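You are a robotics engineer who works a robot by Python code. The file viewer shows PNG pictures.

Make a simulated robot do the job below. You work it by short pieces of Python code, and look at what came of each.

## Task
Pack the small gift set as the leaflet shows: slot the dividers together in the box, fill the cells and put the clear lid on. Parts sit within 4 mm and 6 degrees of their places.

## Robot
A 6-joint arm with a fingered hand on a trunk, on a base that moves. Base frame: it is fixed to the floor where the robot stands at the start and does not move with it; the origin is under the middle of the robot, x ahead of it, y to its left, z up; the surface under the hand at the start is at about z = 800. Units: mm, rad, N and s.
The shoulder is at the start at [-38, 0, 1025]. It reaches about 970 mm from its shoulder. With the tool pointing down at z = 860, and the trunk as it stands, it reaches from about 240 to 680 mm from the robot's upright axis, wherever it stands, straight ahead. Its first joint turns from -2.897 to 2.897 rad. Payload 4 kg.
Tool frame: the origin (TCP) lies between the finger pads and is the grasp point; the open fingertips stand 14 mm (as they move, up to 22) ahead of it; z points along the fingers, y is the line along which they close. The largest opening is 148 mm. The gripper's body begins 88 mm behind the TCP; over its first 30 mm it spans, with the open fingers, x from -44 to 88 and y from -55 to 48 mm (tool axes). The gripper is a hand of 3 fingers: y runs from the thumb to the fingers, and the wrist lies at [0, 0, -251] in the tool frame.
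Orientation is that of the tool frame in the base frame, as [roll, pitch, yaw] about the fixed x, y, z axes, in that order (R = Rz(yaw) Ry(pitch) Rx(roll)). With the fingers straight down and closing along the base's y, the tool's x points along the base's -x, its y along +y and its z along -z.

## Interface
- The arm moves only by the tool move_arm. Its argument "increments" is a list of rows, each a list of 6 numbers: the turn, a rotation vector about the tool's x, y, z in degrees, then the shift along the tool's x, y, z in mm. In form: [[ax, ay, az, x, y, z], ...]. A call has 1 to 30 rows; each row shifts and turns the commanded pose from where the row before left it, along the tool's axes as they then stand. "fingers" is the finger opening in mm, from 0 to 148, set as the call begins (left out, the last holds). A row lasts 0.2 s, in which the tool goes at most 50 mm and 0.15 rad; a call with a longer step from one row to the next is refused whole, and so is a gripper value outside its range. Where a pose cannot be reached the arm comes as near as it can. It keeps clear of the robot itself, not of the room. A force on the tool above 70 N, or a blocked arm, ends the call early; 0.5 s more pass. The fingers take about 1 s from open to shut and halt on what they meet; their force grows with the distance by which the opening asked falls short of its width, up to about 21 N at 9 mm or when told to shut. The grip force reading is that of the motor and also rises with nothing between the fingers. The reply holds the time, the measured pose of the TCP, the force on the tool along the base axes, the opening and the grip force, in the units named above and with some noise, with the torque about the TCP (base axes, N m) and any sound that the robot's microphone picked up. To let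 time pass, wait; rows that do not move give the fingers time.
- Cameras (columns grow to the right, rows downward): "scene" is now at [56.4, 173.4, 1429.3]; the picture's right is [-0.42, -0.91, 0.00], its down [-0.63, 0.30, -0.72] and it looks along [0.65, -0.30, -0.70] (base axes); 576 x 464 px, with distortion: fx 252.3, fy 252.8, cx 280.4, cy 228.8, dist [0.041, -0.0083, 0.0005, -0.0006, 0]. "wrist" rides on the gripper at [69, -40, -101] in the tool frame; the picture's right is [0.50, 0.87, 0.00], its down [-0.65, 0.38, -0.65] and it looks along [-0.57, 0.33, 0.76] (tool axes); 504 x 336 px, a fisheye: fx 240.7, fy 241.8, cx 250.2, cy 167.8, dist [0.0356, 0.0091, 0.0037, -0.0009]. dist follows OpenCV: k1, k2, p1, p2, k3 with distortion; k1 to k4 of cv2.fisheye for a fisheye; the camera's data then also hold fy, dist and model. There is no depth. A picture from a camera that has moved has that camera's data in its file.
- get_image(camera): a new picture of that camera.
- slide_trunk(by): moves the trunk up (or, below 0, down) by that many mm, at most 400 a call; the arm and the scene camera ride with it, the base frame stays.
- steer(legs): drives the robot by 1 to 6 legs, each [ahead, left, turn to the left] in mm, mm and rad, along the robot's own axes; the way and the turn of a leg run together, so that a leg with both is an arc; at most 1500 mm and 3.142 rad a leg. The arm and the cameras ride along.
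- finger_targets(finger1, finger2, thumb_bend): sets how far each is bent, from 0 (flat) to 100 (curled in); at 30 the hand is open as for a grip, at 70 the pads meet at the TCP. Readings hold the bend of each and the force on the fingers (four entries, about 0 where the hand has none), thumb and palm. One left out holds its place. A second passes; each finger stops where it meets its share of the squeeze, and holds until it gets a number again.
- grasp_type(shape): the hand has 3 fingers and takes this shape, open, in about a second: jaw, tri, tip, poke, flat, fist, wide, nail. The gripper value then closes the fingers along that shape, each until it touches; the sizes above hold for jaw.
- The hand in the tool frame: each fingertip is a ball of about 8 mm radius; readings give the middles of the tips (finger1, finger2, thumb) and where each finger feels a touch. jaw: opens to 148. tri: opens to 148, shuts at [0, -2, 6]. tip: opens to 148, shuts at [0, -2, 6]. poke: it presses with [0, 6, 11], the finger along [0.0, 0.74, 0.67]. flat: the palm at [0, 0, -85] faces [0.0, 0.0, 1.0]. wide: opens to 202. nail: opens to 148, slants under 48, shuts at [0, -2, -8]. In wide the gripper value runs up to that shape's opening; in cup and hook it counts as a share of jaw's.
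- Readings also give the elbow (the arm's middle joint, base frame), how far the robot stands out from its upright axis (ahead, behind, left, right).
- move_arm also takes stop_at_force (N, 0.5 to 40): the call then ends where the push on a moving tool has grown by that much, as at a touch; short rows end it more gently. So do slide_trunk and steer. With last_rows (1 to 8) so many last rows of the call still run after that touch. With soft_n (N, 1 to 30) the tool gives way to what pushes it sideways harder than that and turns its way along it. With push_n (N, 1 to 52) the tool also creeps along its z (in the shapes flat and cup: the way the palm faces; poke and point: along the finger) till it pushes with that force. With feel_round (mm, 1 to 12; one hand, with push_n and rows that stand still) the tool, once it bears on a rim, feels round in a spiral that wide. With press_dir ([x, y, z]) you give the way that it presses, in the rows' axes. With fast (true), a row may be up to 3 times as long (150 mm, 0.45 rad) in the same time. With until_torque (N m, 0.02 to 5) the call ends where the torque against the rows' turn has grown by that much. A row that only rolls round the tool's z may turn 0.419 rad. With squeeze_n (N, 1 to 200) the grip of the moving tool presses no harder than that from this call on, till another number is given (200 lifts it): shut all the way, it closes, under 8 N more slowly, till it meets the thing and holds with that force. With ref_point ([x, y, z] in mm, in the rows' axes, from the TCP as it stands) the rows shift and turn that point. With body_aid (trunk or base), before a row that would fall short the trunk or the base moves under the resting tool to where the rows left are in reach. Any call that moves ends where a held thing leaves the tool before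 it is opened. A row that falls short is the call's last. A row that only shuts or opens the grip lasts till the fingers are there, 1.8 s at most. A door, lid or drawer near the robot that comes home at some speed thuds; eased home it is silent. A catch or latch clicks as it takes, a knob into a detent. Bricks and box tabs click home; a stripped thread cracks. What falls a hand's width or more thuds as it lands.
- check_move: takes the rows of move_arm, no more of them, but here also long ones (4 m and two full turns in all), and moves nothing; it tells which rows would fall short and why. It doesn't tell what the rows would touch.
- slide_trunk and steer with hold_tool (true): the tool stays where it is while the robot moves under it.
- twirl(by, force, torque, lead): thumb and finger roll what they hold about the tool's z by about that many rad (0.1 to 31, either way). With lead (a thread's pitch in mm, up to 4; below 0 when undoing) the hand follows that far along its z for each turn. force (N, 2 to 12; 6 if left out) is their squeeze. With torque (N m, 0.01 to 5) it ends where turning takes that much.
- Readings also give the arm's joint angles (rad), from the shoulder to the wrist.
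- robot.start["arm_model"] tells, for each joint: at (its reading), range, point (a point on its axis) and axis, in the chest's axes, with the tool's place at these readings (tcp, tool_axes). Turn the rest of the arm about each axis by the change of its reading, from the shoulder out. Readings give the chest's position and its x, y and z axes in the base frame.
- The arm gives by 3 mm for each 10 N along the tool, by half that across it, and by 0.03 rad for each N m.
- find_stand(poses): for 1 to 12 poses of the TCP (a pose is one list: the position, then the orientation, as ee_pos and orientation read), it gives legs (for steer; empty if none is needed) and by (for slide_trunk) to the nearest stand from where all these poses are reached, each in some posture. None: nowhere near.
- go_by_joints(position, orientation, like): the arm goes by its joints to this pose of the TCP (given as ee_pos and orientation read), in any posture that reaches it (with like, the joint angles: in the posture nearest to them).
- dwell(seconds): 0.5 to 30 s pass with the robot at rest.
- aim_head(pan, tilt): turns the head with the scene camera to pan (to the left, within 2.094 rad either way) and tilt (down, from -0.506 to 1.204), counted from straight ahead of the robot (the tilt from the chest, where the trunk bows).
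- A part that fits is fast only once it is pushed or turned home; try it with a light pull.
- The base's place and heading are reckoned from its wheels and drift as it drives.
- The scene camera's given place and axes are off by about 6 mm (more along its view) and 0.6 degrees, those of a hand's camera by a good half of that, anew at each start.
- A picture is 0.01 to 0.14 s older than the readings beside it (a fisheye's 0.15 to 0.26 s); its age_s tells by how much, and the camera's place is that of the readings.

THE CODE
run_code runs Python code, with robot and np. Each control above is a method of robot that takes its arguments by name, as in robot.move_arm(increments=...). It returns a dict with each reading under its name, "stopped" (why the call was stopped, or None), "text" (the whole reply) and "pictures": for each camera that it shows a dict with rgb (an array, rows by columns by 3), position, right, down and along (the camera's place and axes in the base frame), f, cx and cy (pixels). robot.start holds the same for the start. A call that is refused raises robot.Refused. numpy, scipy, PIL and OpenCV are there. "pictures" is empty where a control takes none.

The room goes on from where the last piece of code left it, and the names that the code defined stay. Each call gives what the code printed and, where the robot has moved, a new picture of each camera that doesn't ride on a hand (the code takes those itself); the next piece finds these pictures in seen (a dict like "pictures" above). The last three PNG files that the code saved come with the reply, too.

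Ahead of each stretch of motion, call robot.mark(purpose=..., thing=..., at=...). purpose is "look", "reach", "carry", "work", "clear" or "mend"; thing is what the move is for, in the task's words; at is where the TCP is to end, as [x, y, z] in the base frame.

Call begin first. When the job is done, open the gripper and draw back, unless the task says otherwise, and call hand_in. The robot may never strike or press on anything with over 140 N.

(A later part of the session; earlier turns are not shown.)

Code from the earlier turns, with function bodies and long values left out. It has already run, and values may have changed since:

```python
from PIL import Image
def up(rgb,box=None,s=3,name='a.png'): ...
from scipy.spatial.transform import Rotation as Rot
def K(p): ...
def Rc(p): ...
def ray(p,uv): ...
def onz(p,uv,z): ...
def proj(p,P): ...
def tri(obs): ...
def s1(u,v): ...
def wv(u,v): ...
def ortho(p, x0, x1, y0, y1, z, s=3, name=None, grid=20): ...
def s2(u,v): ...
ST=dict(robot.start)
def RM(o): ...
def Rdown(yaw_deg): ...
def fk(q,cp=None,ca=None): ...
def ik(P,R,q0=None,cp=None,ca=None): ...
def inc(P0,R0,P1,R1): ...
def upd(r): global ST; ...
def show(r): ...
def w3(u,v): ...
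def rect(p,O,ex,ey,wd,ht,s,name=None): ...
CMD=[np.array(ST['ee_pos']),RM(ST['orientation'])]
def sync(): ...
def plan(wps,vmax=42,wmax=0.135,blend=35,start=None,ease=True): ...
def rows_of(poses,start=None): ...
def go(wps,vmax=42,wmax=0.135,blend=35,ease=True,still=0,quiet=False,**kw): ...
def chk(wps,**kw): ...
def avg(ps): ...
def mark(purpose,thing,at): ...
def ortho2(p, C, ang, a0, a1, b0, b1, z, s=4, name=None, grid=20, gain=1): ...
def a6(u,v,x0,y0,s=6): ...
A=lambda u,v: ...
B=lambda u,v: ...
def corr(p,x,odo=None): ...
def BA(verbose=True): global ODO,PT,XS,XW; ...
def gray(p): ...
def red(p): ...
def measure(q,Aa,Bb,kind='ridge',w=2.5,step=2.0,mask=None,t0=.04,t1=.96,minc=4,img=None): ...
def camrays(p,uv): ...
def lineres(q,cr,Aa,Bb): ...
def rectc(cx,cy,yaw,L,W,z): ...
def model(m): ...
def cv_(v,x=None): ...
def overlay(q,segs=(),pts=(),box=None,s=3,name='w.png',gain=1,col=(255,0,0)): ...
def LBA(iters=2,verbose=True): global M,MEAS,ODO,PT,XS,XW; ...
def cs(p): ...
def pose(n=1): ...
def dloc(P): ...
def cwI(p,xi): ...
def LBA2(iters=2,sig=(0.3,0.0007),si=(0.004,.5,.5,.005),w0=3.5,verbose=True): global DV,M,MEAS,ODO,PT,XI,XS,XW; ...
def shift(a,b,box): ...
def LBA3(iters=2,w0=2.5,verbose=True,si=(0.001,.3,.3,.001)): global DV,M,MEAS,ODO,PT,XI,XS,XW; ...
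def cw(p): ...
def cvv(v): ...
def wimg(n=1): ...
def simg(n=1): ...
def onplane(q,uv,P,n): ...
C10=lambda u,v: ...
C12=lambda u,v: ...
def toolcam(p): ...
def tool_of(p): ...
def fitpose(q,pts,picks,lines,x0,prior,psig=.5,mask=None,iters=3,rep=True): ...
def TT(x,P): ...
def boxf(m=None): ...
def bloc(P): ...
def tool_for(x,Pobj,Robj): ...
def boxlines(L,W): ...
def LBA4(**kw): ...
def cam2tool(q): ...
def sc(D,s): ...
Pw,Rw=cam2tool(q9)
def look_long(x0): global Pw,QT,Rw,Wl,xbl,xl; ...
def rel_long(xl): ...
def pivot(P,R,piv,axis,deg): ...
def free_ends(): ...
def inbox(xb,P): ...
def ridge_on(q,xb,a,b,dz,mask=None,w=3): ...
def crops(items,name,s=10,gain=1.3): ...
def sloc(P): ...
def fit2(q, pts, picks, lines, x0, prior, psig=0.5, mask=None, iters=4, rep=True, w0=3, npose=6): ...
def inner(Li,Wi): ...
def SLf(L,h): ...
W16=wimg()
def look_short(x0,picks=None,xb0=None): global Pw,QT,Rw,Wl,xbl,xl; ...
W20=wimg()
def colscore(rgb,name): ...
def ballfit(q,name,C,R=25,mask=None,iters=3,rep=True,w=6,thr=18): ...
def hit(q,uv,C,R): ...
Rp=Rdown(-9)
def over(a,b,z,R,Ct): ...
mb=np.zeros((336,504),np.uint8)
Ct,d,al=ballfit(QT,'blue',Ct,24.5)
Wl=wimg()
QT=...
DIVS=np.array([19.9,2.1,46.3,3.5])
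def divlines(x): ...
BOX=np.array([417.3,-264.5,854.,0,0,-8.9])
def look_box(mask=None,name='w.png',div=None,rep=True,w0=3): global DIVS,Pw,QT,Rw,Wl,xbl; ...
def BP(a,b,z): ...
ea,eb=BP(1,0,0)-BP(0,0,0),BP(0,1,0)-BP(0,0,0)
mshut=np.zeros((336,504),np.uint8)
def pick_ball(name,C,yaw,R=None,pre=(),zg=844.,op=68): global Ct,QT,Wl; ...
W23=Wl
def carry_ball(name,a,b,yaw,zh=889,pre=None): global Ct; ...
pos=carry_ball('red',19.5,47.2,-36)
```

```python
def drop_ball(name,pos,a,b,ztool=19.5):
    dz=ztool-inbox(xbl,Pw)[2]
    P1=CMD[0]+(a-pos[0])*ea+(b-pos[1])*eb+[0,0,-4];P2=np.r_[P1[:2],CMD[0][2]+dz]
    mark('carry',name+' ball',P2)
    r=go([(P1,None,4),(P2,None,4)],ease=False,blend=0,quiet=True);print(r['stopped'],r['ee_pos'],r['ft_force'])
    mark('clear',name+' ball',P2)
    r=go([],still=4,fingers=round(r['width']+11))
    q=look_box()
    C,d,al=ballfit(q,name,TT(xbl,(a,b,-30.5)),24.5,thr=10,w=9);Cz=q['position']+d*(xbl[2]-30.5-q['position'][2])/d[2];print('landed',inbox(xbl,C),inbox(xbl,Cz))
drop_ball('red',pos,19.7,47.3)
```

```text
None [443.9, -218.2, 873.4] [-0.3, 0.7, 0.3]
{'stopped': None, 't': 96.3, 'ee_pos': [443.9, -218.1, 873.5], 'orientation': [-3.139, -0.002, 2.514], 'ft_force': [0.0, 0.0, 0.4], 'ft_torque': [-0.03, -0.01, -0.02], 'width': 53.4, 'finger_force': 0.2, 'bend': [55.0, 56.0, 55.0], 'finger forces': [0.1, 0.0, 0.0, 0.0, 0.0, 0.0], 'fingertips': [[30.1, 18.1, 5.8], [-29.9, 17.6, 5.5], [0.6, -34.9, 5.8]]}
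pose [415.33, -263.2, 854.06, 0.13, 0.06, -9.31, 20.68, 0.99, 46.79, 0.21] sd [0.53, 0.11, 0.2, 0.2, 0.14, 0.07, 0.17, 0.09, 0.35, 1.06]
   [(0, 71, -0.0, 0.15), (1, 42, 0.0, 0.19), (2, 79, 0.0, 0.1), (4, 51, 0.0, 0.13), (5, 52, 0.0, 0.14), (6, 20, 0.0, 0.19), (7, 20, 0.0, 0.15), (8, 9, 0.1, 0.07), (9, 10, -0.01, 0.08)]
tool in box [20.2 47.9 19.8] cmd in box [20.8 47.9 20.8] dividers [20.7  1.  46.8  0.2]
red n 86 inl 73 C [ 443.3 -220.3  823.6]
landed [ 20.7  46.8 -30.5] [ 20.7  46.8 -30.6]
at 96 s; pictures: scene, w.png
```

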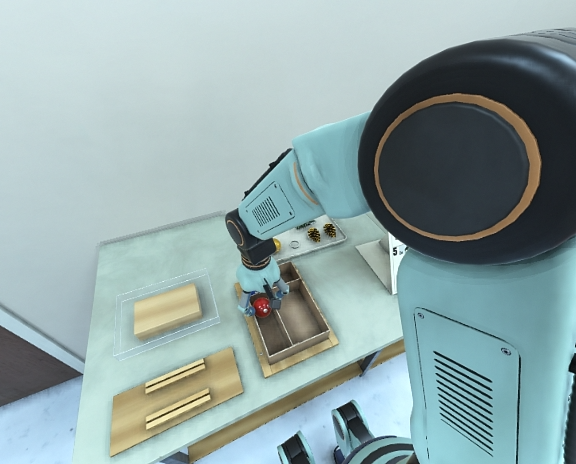

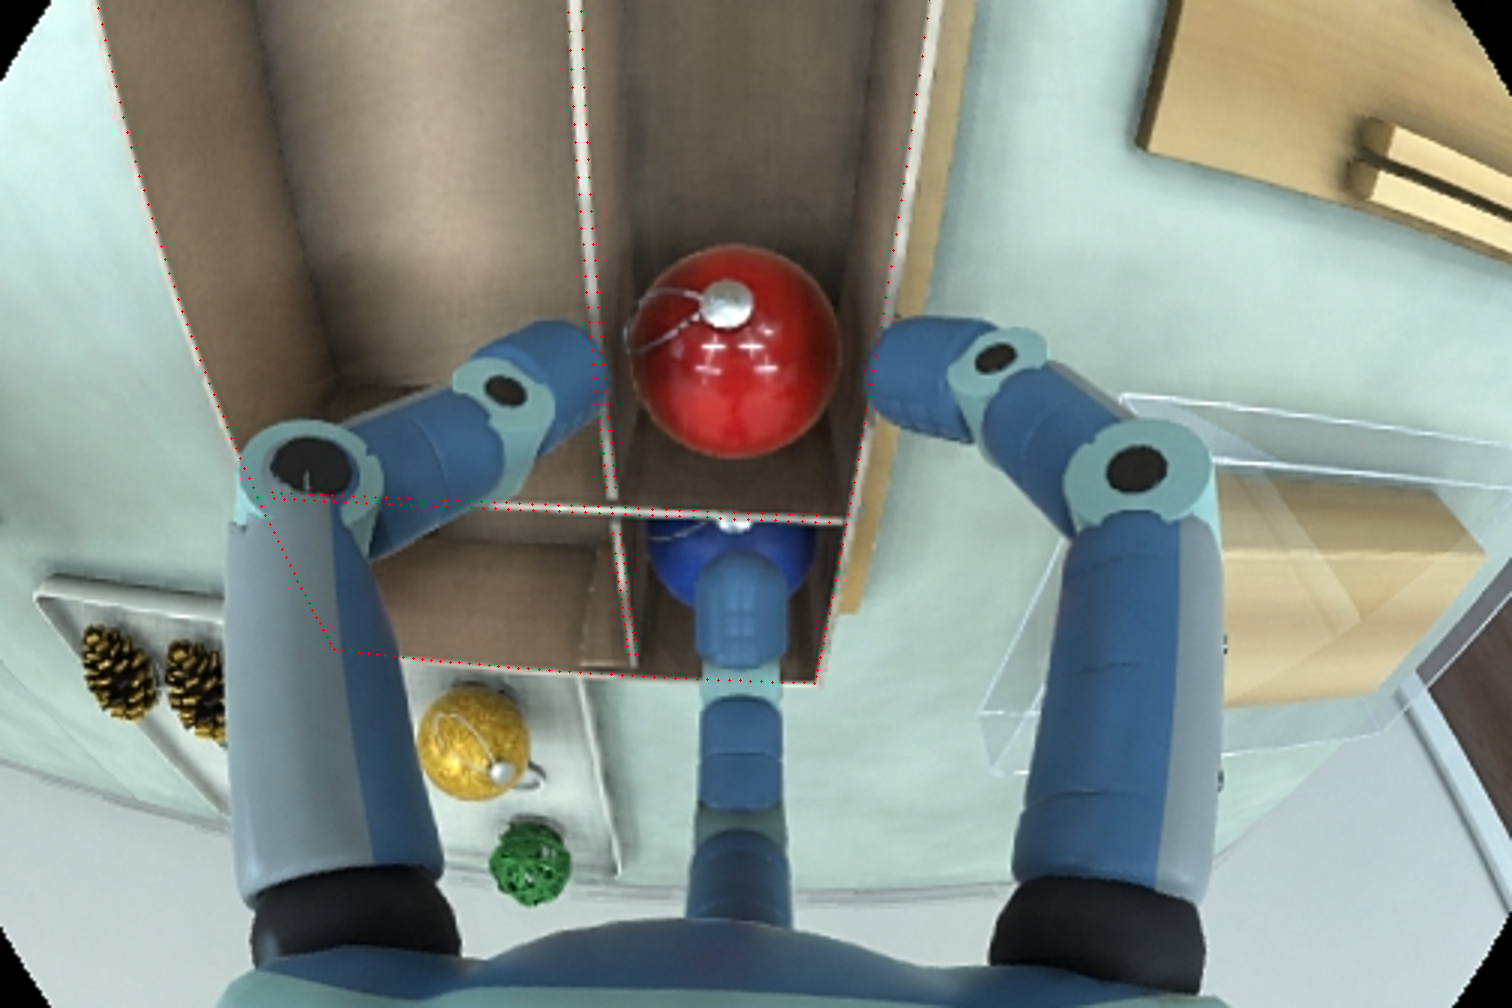

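```python
def lean(R,deg,az):
    a=np.radians(az);return Rot.from_rotvec(np.radians(deg)*np.array([np.sin(a),-np.cos(a),0])).as_matrix()@R
Cg=np.array([749.0,-377.3,826.5])
for t_ in (0,6,10,14):
    R=lean(Rdown(-36),t_,-10);G=Cg-R[:,2]*17.5
    qq,e=ik(G,R);q2,e2=ik(G-R[:,2]*50,R);print(t_,G,qq.round(2).tolist(),round(e,1),q2.round(2).tolist(),round(e2,1))
R=lean(Rdown(-36),10,-10);G=Cg-R[:,2]*17.5
chk([(CMD[0]+[0,0,15],None),(G-R[:,2]*50,R),(G,R,16)])
```

```text
0 [ 749.  -377.3  844. ] [0.05, 1.19, 0.0, 0.21, 0.01, 1.54, -1.11] 8.2 [0.05, 1.12, 0.0, 0.21, 0.01, 1.6, -1.11] 13.2
6 [ 747.2 -377.   843.9] [0.05, 0.97, 0.0, 0.65, 0.01, 1.23, -1.11] 0.0 [0.05, 0.91, 0.0, 0.63, 0.01, 1.31, -1.11] 0.0
10 [ 746.  -376.8  843.7] [0.05, 0.88, 0.0, 0.84, 0.01, 1.05, -1.11] 0.0 [0.05, 0.8, 0.0, 0.86, 0.01, 1.12, -1.11] 0.0
14 [ 744.8 -376.6  843.5] [0.05, 0.81, 0.0, 0.99, 0.01, 0.9, -1.11] 0.0 [0.05, 0.72, 0.0, 1.03, 0.01, 0.96, -1.11] 0.0
13 every row is in reach
fingertips at the last pose, as now bent (base frame): [[733.0, -346.0, 833.0], [781.0, -382.0, 843.0], [726.0, -407.0, 834.0]]
at 96 s; pictures: scene
```

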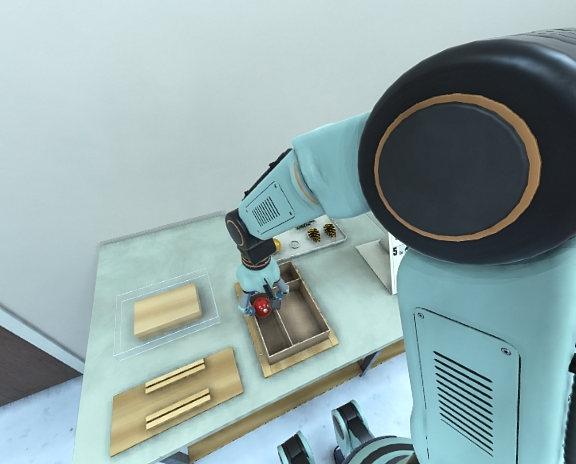

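```python
R=lean(Rdown(-36),8,-10)
G=pick_ball('green',(749.3,-377.4),None,R=R,pre=[(CMD[0]+[6,-3,22],None,22)],zg=842.5)
up(Wl['rgb'],None,3,'w.png')
```

```text
None [746.7, -378.1, 840.4] [-0.9, 0.0, 0.0] 66.7
{'stopped': None, 't': 101.0, 'ee_pos': [746.5, -378.0, 840.5], 'orientation': [3.082, 0.124, 2.507], 'ft_force': [0.5, 0.4, 0.2], 'ft_torque': [0.0, 0.01, -0.02], 'width': 42.7, 'finger_force': 6.4, 'bend': [59.0, 58.0, 58.0], 'finger forces': [5.7, 5.5, 0.0, 0.1, 5.5, 0.0], 'fingertips': [[24.2, 15.5, 5.1], [-25.8, 14.5, 5.9], [-0.3, -29.3, 7.0]]}
green n 49 inl 37 C [-1.5  1.2 16. ]
at 101 s; pictures: scene, w.png
```

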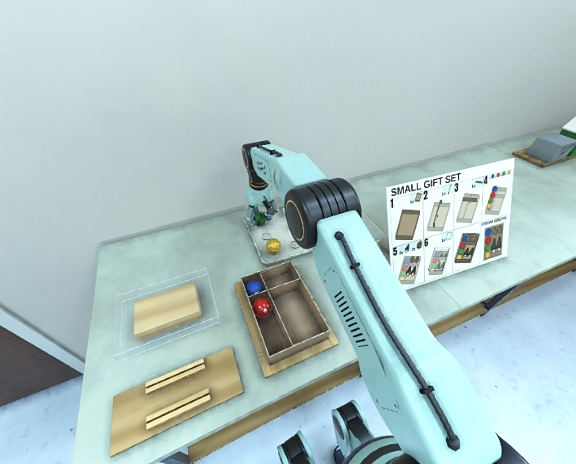

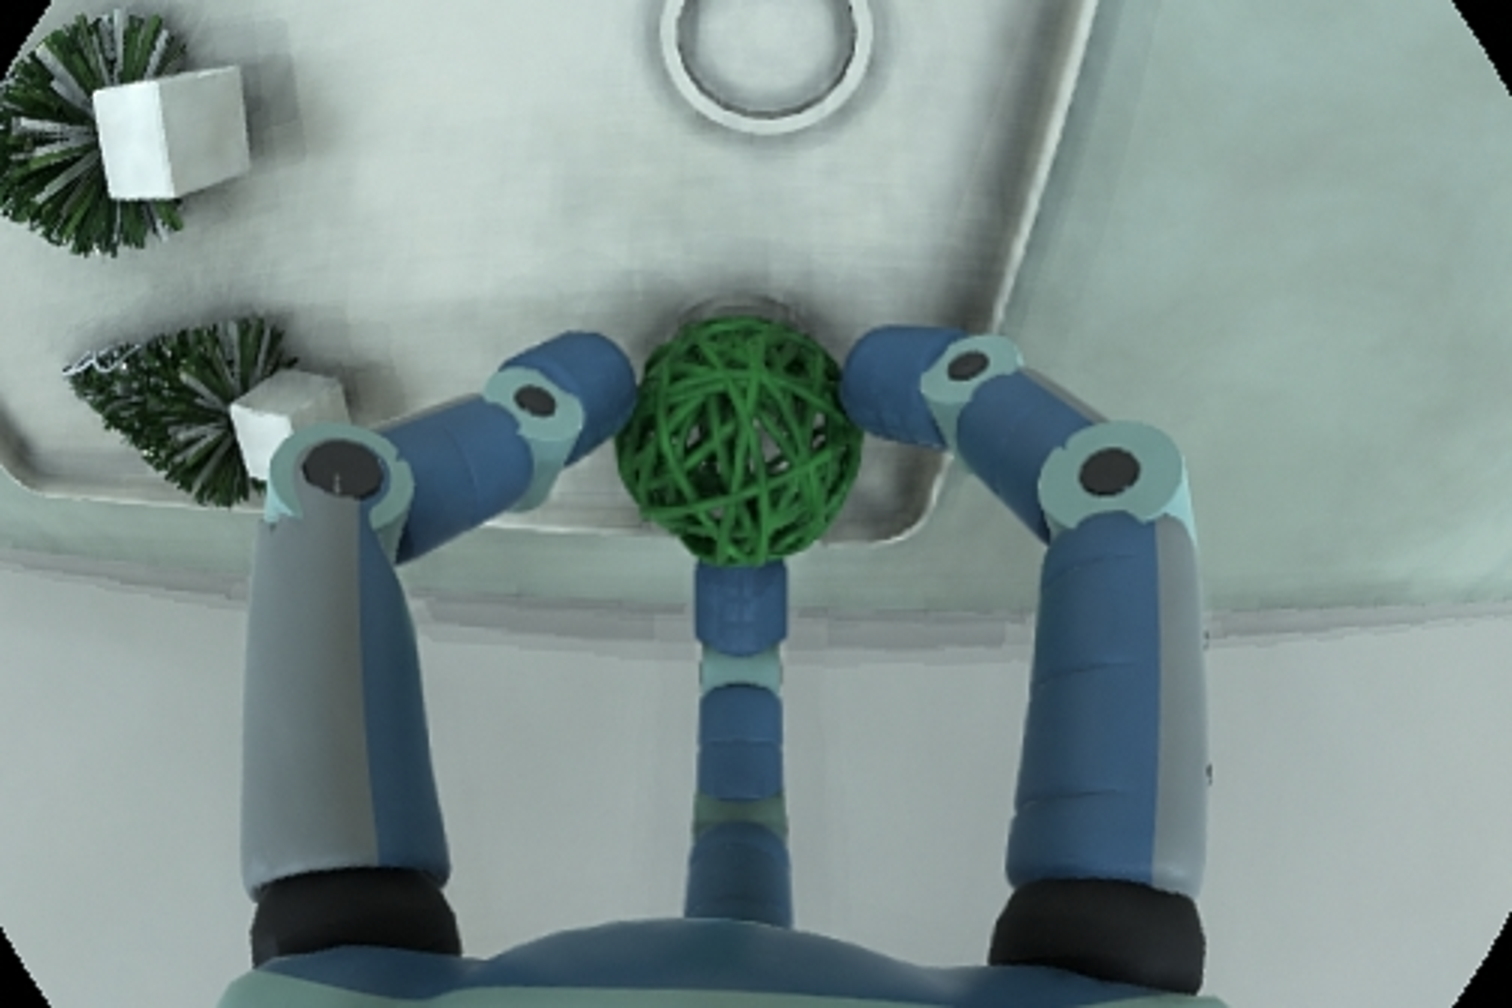

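```python
W24=Wl
Ct=np.array([-0.7,0.7,14.5]);BOX[[0,1]]=[416.7,-263.9]
pos=carry_ball('green',-30.6,46.9,-36,zh=888)
```

```text
{'stopped': None, 't': 104.7, 'ee_pos': [393.2, -211.7, 887.2], 'orientation': [-3.14, 0.001, 2.507], 'ft_force': [0.3, -0.1, -0.3], 'ft_torque': [-0.01, -0.03, 0.01], 'width': 42.9, 'finger_force': 6.9, 'bend': [59.0, 59.0, 58.0], 'finger forces': [4.5, 6.0, 0.1, 0.0, 5.9, 0.1], 'fingertips': [[23.8, 14.1, 6.4], [-26.3, 13.8, 4.6], [-0.4, -29.0, 5.0]]}
pose [418.14, -263.32, 854.91, 0.05, 0.28, -9.14, 20.39, 0.84, 46.57, -0.48] sd [0.07, 0.1, 0.13, 0.17, 0.06, 0.06, 0.15, 0.07, 0.25, 0.36]
   [(0, 72, 0.0, 0.16), (1, 41, 0.0, 0.16), (2, 57, -0.0, 0.12), (3, 122, 0.0, 0.19), (4, 53, 0.0, 0.16), (5, 52, 0.0, 0.15), (6, 14, 0.1, 0.13), (7, 14, -0.1, 0.25), (8, 43, -0.29, 0.14), (9, 43, 0.3, 0.16)]
tool in box [-32.9  47.2  33.2] cmd in box [-33.   45.8  32.9] dividers [20.4  0.8 46.6 -0.5]
green n 55 inl 37 C [-1.8  1.1 16.2]
ball in box [-30.7  47.4  17.1]
at 105 s; pictures: scene, w.png
```

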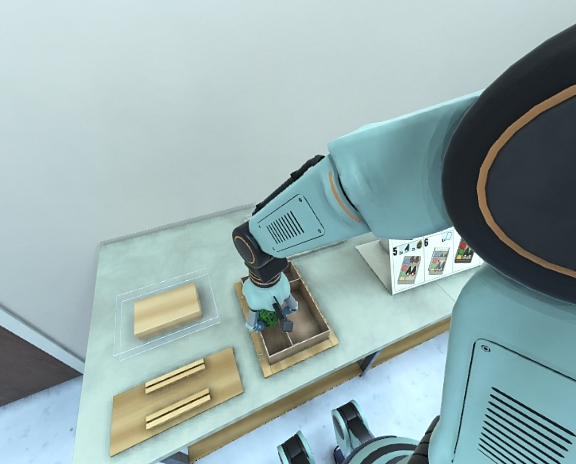

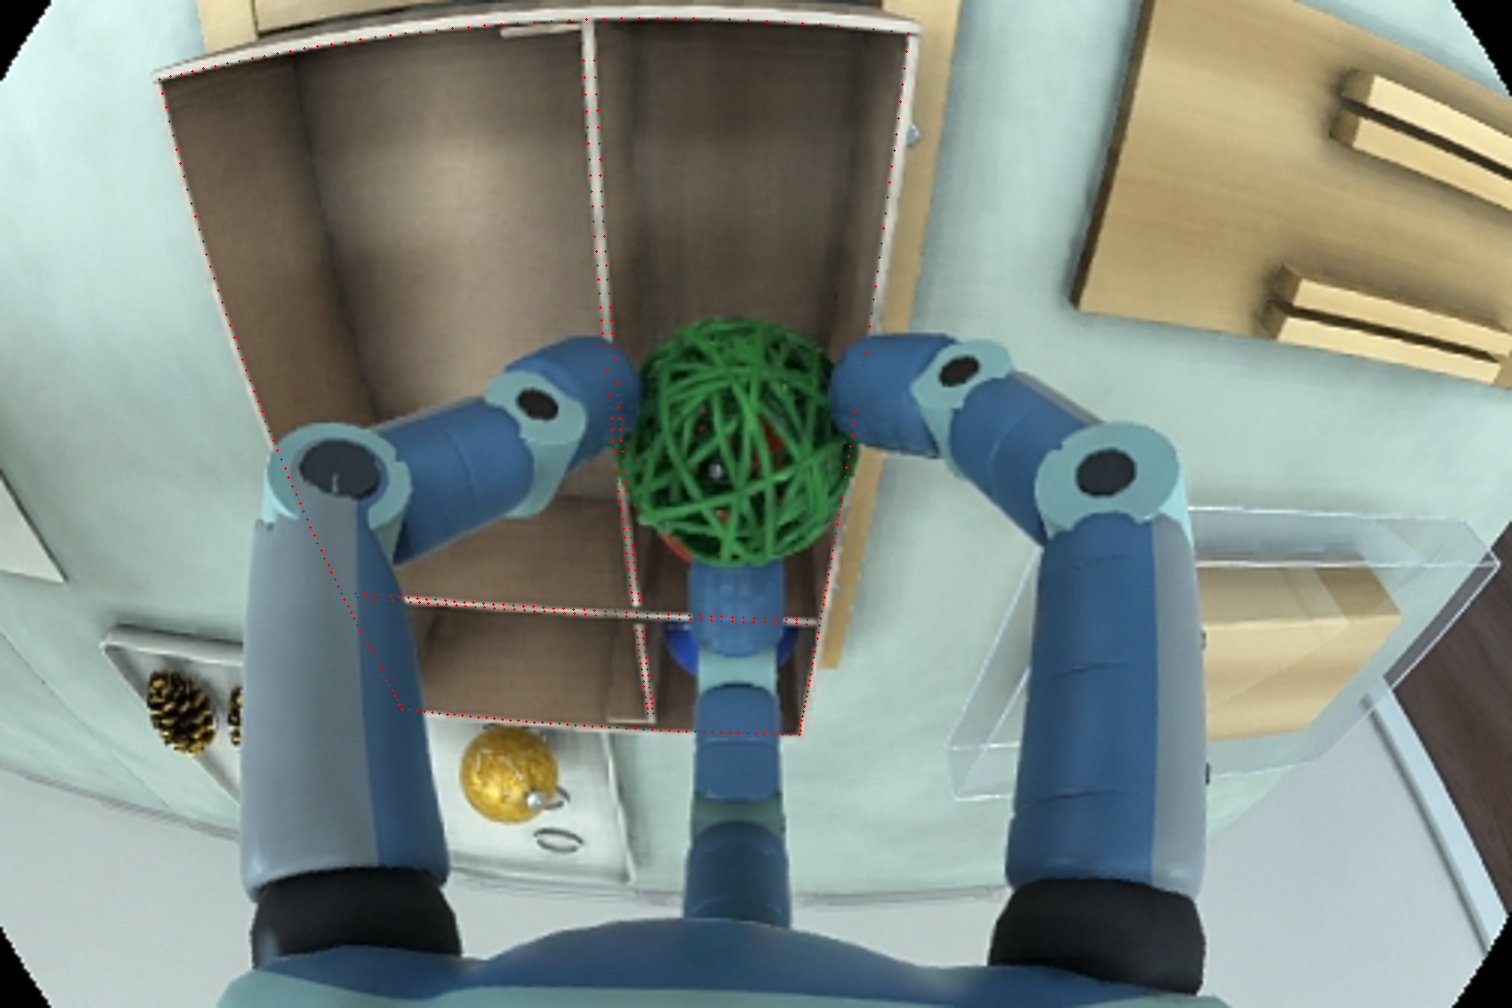

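```python
drop_ball('green',pos,-30.6,46.9)
```

```text
None [392.1, -213.1, 873.3] [-0.5, -0.9, 0.0]
{'stopped': None, 't': 107.4, 'ee_pos': [392.3, -213.1, 873.6], 'orientation': [-3.14, 0.001, 2.507], 'ft_force': [-0.8, -0.6, -0.7], 'ft_torque': [0.01, 0.01, 0.01], 'width': 53.7, 'finger_force': 0.0, 'bend': [56.0, 56.0, 55.0], 'finger forces': [0.1, 0.0, 0.0, 0.0, 0.0, 0.1], 'fingertips': [[30.9, 16.9, 6.1], [-29.8, 16.4, 5.4], [-0.5, -35.2, 5.6]]}
pose [417.19, -263.73, 854.32, 0.08, 0.3, -9.11, 18.85, 1.02, 46.69, -0.47] sd [0.06, 0.11, 0.13, 0.19, 0.06, 0.05, 0.16, 0.07, 0.26, 0.37]
   [(0, 78, 0.0, 0.24), (1, 40, 0.1, 0.19), (2, 61, -0.0, 0.16), (3, 133, 0.01, 0.2), (4, 66, 0.0, 0.16), (5, 60, -0.0, 0.13), (6, 14, 0.1, 0.09), (7, 14, -0.1, 0.16), (8, 43, -0.2, 0.15), (9, 43, 0.2, 0.17)]
tool in box [-31.9  45.7  19.9] cmd in box [-32.   45.9  19.7] dividers [18.8  1.  46.7 -0.5]
green n 75 inl 52 C [ 398.8 -216.1  822.4]
landed [-25.6  44.1 -32.1] [-26.4  44.1 -30.7]
at 108 s; pictures: scene, w.png
```

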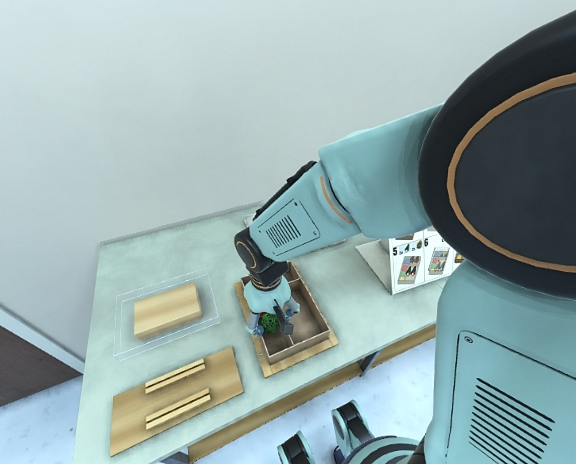

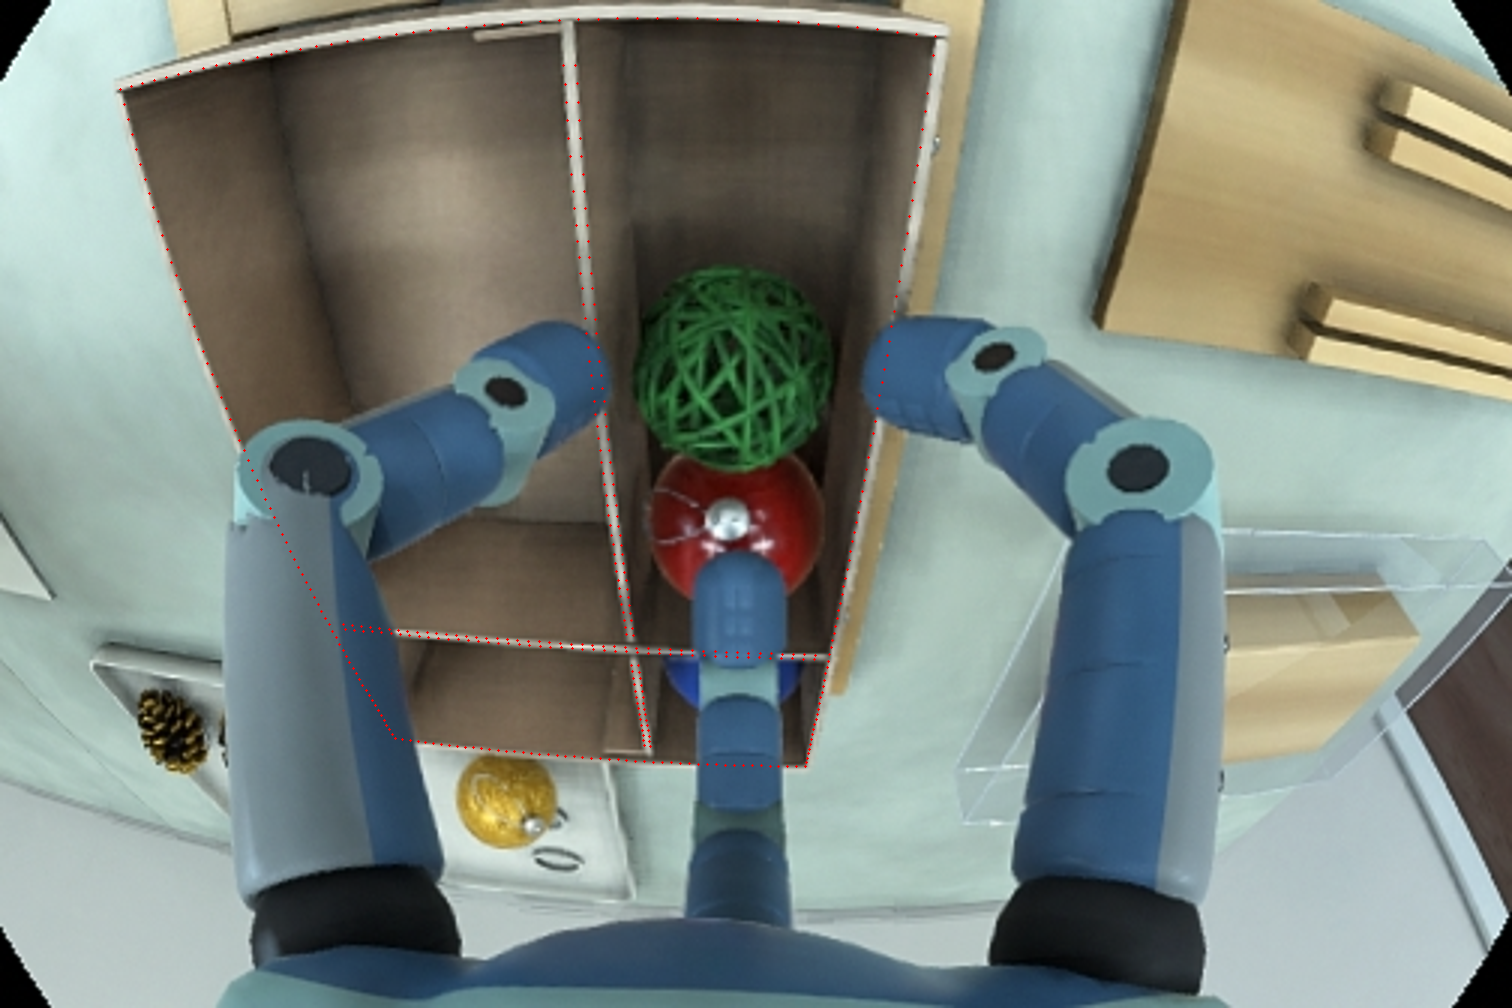

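```python
G=pick_ball('gold',(609.6,-353.3),-85,pre=[(CMD[0]+[6,-3,22],None,22)],zg=843.5)
up(Wl['rgb'],None,2,'w2.png');W25=Wl
if G is not None and ST['width']>38 and abs(Ct[2]-17)<5:
    pos=carry_ball('gold',-80.8,45.0,-60,zh=889)
```

```text
None [609.8, -354.0, 841.8] [-0.9, -0.7, 0.6] 67.6
{'stopped': None, 't': 112.1, 'ee_pos': [609.8, -353.7, 842.5], 'orientation': [-3.139, 0.007, 1.657], 'ft_force': [-0.3, -0.2, -0.2], 'ft_torque': [0.01, -0.01, 0.02], 'width': 43.4, 'finger_force': 7.2, 'bend': [58.0, 59.0, 58.0], 'finger forces': [4.8, 5.1, 0.0, 0.1, 5.2, 0.0], 'fingertips': [[25.9, 14.4, 5.9], [-25.2, 13.9, 7.1], [0.0, -30.1, 6.7]]}
gold n 80 inl 73 C [ 0.2 -0.4 16.5]
{'stopped': None, 't': 115.5, 'ee_pos': [343.2, -206.7, 888.8], 'orientation': [-3.14, 0.004, 2.094], 'ft_force': [-0.1, -0.9, -0.8], 'ft_torque': [-0.02, 0.0, 0.02], 'width': 43.8, 'finger_force': 7.1, 'bend': [58.0, 59.0, 58.0], 'finger forces': [5.9, 6.0, 0.0, 0.0, 4.9, 0.1], 'fingertips': [[26.1, 16.1, 6.2], [-25.0, 15.1, 6.3], [0.7, -29.3, 5.5]]}
pose [416.68, -263.72, 853.02, -0.01, 0.15, -9.31, 18.93, 1.17, 46.76, -0.59] sd [0.17, 0.1, 0.24, 0.13, 0.11, 0.06, 0.26, 0.46, 0.26, 0.32]
   [(0, 63, -0.0, 0.14), (1, 35, 0.0, 0.17), (2, 50, -0.0, 0.11), (3, 69, -0.01, 0.12), (6, 11, 0.1, 0.1), (7, 11, -0.1, 0.07), (8, 41, -0.4, 0.17), (9, 42, 0.4, 0.1)]
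tool in box [-80.7  45.2  34.5] cmd in box [-80.5  44.6  35.8] dividers [18.9  1.2 46.8 -0.6]
gold n 73 inl 67 C [ 0.2  0.9 16.4]
ball in box [-80.   45.9  18.1]
at 116 s; pictures: scene, w2.png, w.png
```

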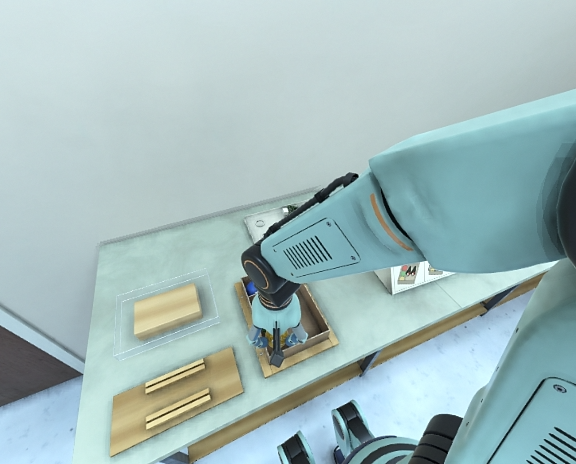

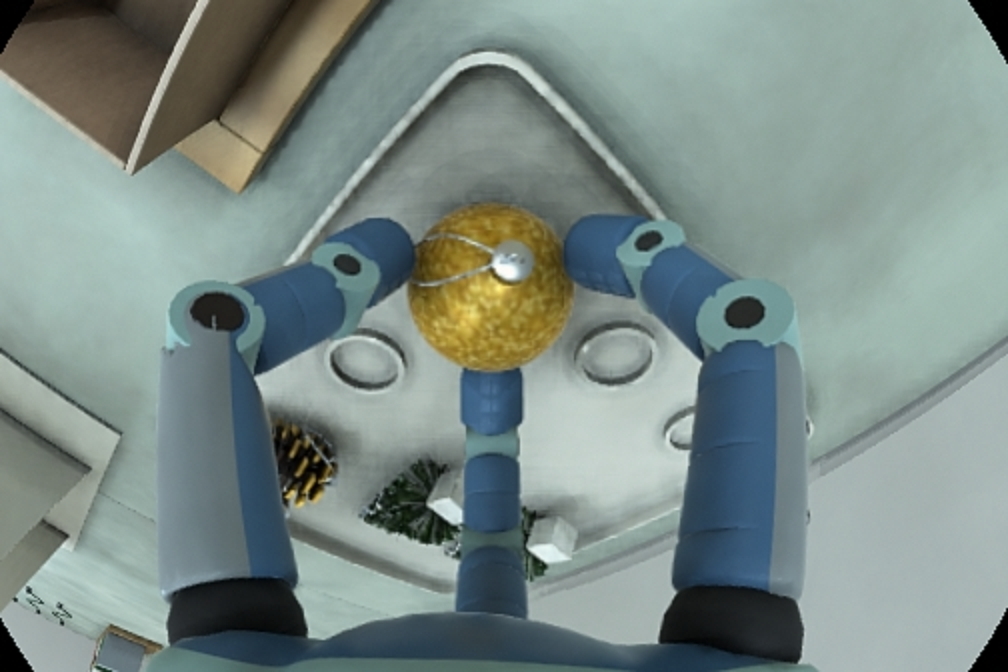

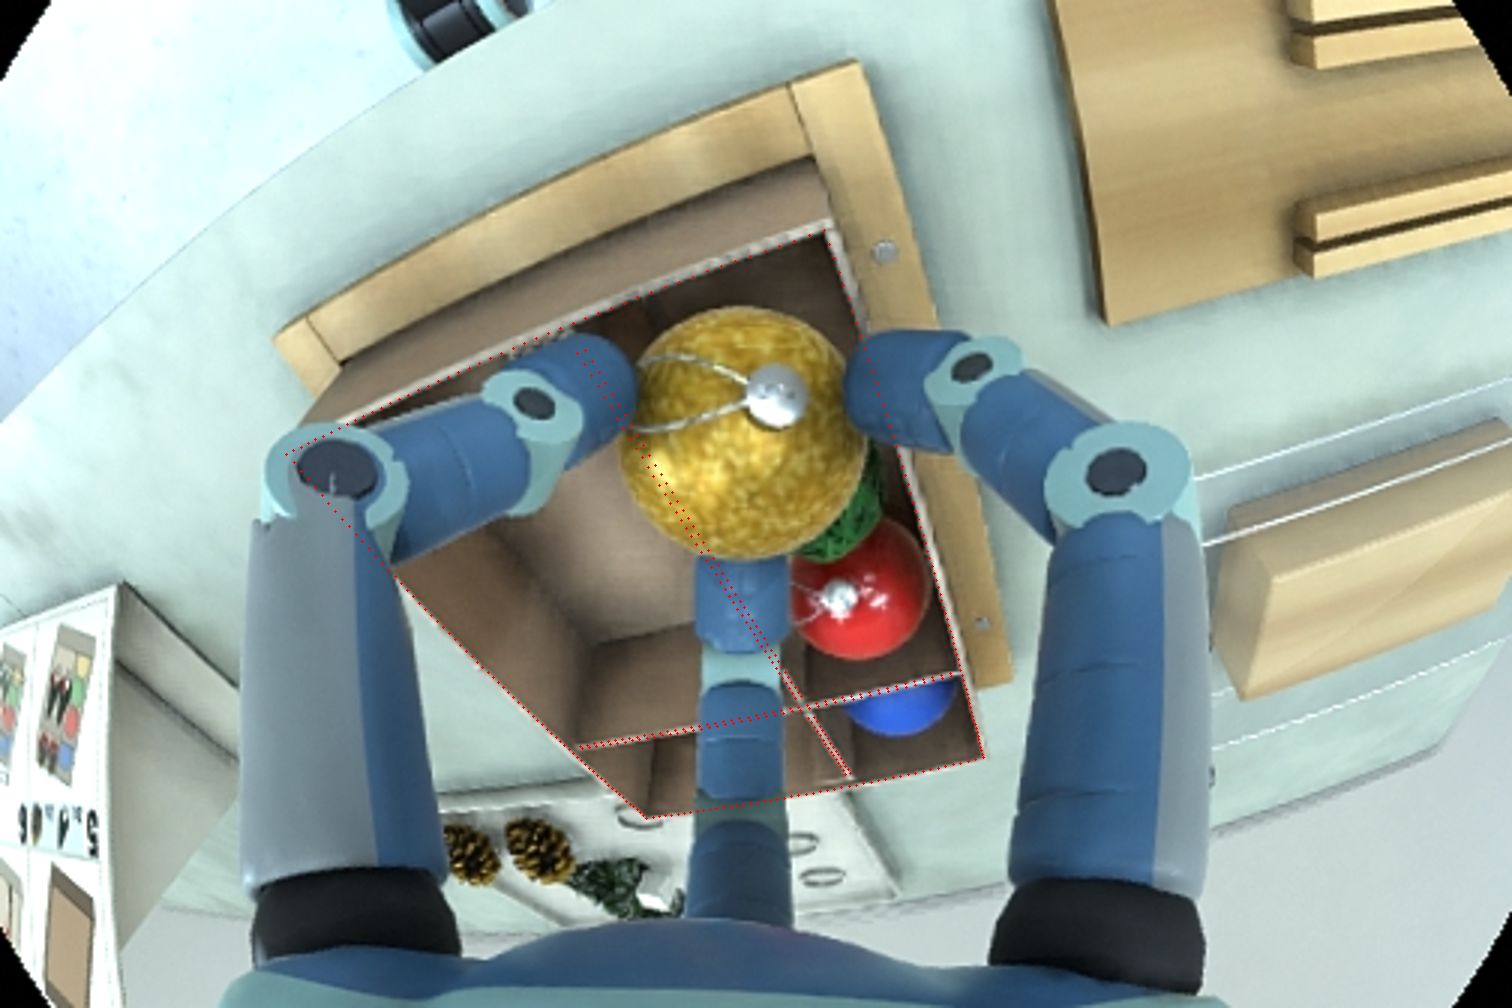

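```python
q=cw(Wl)
def circ(q,C,R,n=60):
    o=q['position'];d=C-o;D=np.linalg.norm(d);d/=D;al=np.arcsin(R/D);e1=np.cross(d,[.3,.9,.1]);e1/=np.linalg.norm(e1);e2=np.cross(d,e1)
    return proj(q,[o+100*(np.cos(al)*d+np.sin(al)*(np.cos(p_)*e1+np.sin(p_)*e2)) for p_ in np.linspace(0,6.283,n)])
pts=np.vstack([circ(q,TT(xbl,c),24.3) for c in ((-27,44.5,-30.5),(20.7,46.8,-30.5),(75.5,48,-30.5))])
overlay(q,[],pts,box=(230,120,350,270),s=7,gain=1.3)
```

```text
at 116 s; pictures: w.png
```

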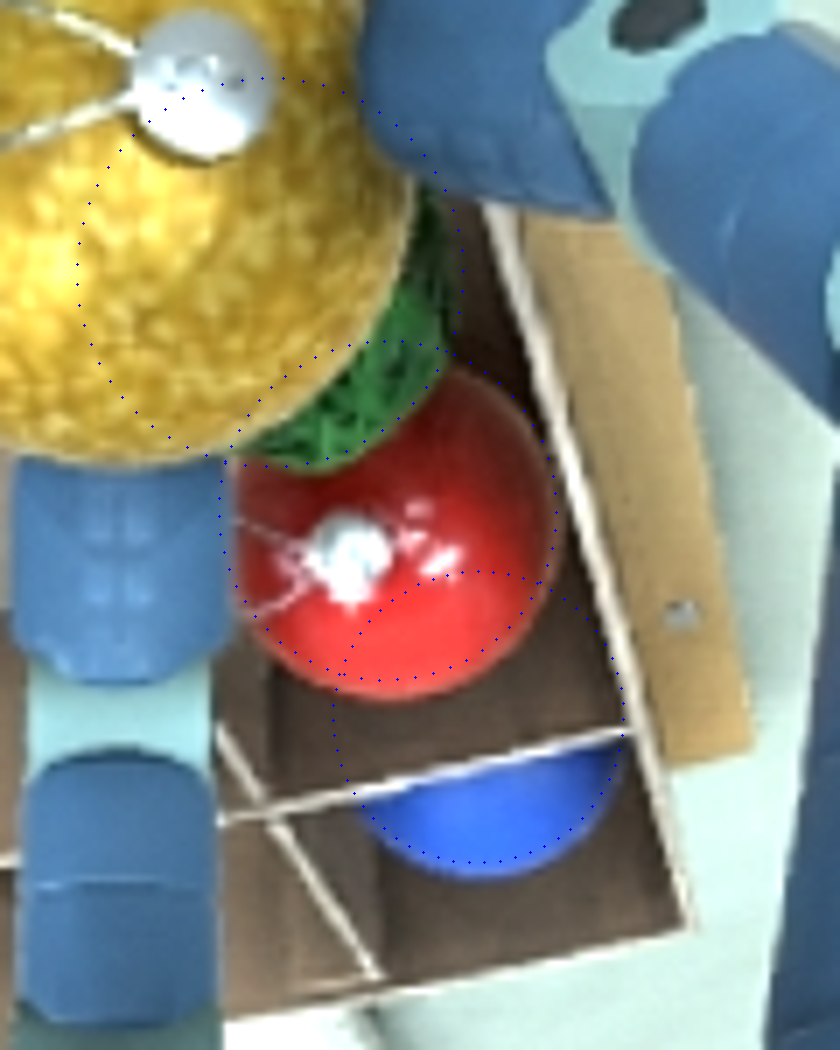

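```python
W26=Wl;xb26=xbl.copy()
for nm,c in (('red',(22,46.8,-28)),('blue',(77,48,-28))):
    C,d,al=ballfit(q,nm,TT(xbl,c),24.3,thr=10,mask=mb,w=4);print(inbox(xbl,C))
    for z in (-26,-28,-30.5):
        Cz=onplane(q,proj(q,C),TT(xbl,(0,0,z)),np.array([0,0,1.]))[0];print('  ',z,inbox(xbl,Cz),'R',(np.linalg.norm(Cz-q['position'])*np.sin(al)).round(2))
qs=cs(simg());print(simg()['position'])
```

```text
red n 51 inl 47 C [ 444.8 -221.1  825. ]
[ 20.9  46.6 -27.9]
   -26 [ 18.7  47.  -25.9] R 24.0
   -28 [ 20.9  46.6 -27.9] R 24.3
   -30.5 [ 23.7  46.1 -30.4] R 24.67
blue n 38 inl 37 C [ 502.8 -229.8  822.5]
[ 79.6  47.4 -30.3]
   -26 [ 73.1  48.2 -25.8] R 23.63
   -28 [ 75.9  47.9 -27.8] R 23.93
   -30.5 [ 79.5  47.4 -30.3] R 24.29
[ 142.6  -95.2 1429.3]
at 116 s; pictures: none, as the robot has not moved
```

```python
drop_ball('gold',pos,-80.4,45.6)
```

```text
None [344.5, -206.4, 873.0] [-0.2, 0.6, -1.2]
{'stopped': None, 't': 118.3, 'ee_pos': [344.6, -206.4, 873.1], 'orientation': [-3.14, 0.004, 2.094], 'ft_force': [0.1, 0.6, -1.0], 'ft_torque': [0.01, 0.0, -0.02], 'width': 55.7, 'finger_force': 0.2, 'bend': [55.0, 55.0, 55.0], 'finger forces': [0.0, 0.0, 0.1, 0.1, 0.0, 0.0], 'fingertips': [[31.0, 18.2, 6.6], [-30.9, 18.7, 5.7], [-0.1, -34.7, 4.9]]}
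pose [417.7, -263.4, 853.44, -0.02, 0.21, -9.23, 18.86, 1.08, 46.69, -0.49] sd [0.23, 0.1, 0.24, 0.13, 0.1, 0.07, 0.26, 0.44, 0.27, 0.34]
   [(0, 63, 0.0, 0.09), (1, 38, 0.0, 0.1), (2, 46, 0.0, 0.09), (3, 31, -0.09, 0.37), (6, 11, 0.19, 0.06), (7, 11, -0.19, 0.07), (8, 43, -0.39, 0.09), (9, 43, 0.41, 0.11)]
tool in box [-81.   44.5  19. ] cmd in box [-81.8  43.9  20.3] dividers [18.9  1.1 46.7 -0.5]
gold n 59 inl 58 C [ 343.6 -204.6  825.5]
landed [-82.5  46.1 -28.2] [-81.2  45.6 -30.8]
at 118 s; pictures: scene, w.png
```

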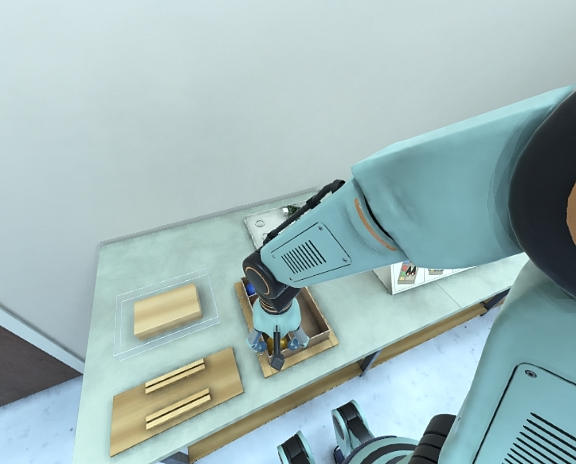

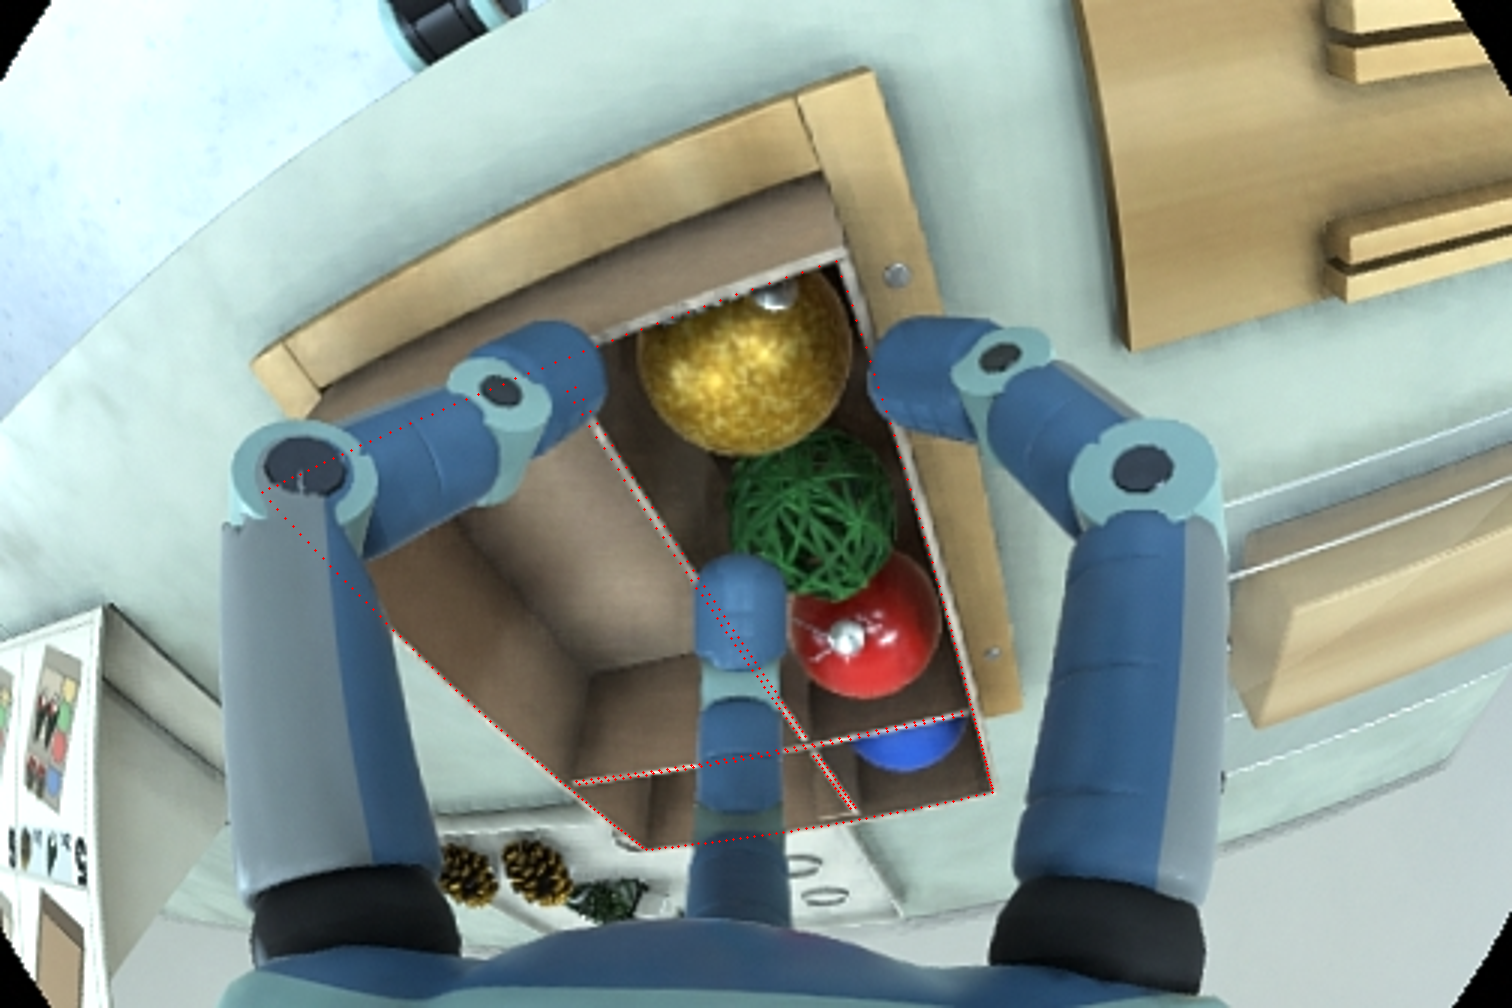

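```python
ims=[ortho2(cw(W_),(650,-520),-9.15,-105,115,-90,75,820,3.4,None,grid=20) for W_ in (W20,W23,W24,W25,W16)]+[ortho2(cvv('S2'),(650,-520),-9.15,-105,115,-90,75,820,3.4,None,grid=20)]
Image.fromarray(np.vstack([np.hstack(ims[:3]),np.hstack(ims[3:])])).save('o1.png')
```

```text
at 118 s; pictures: o1.png
```

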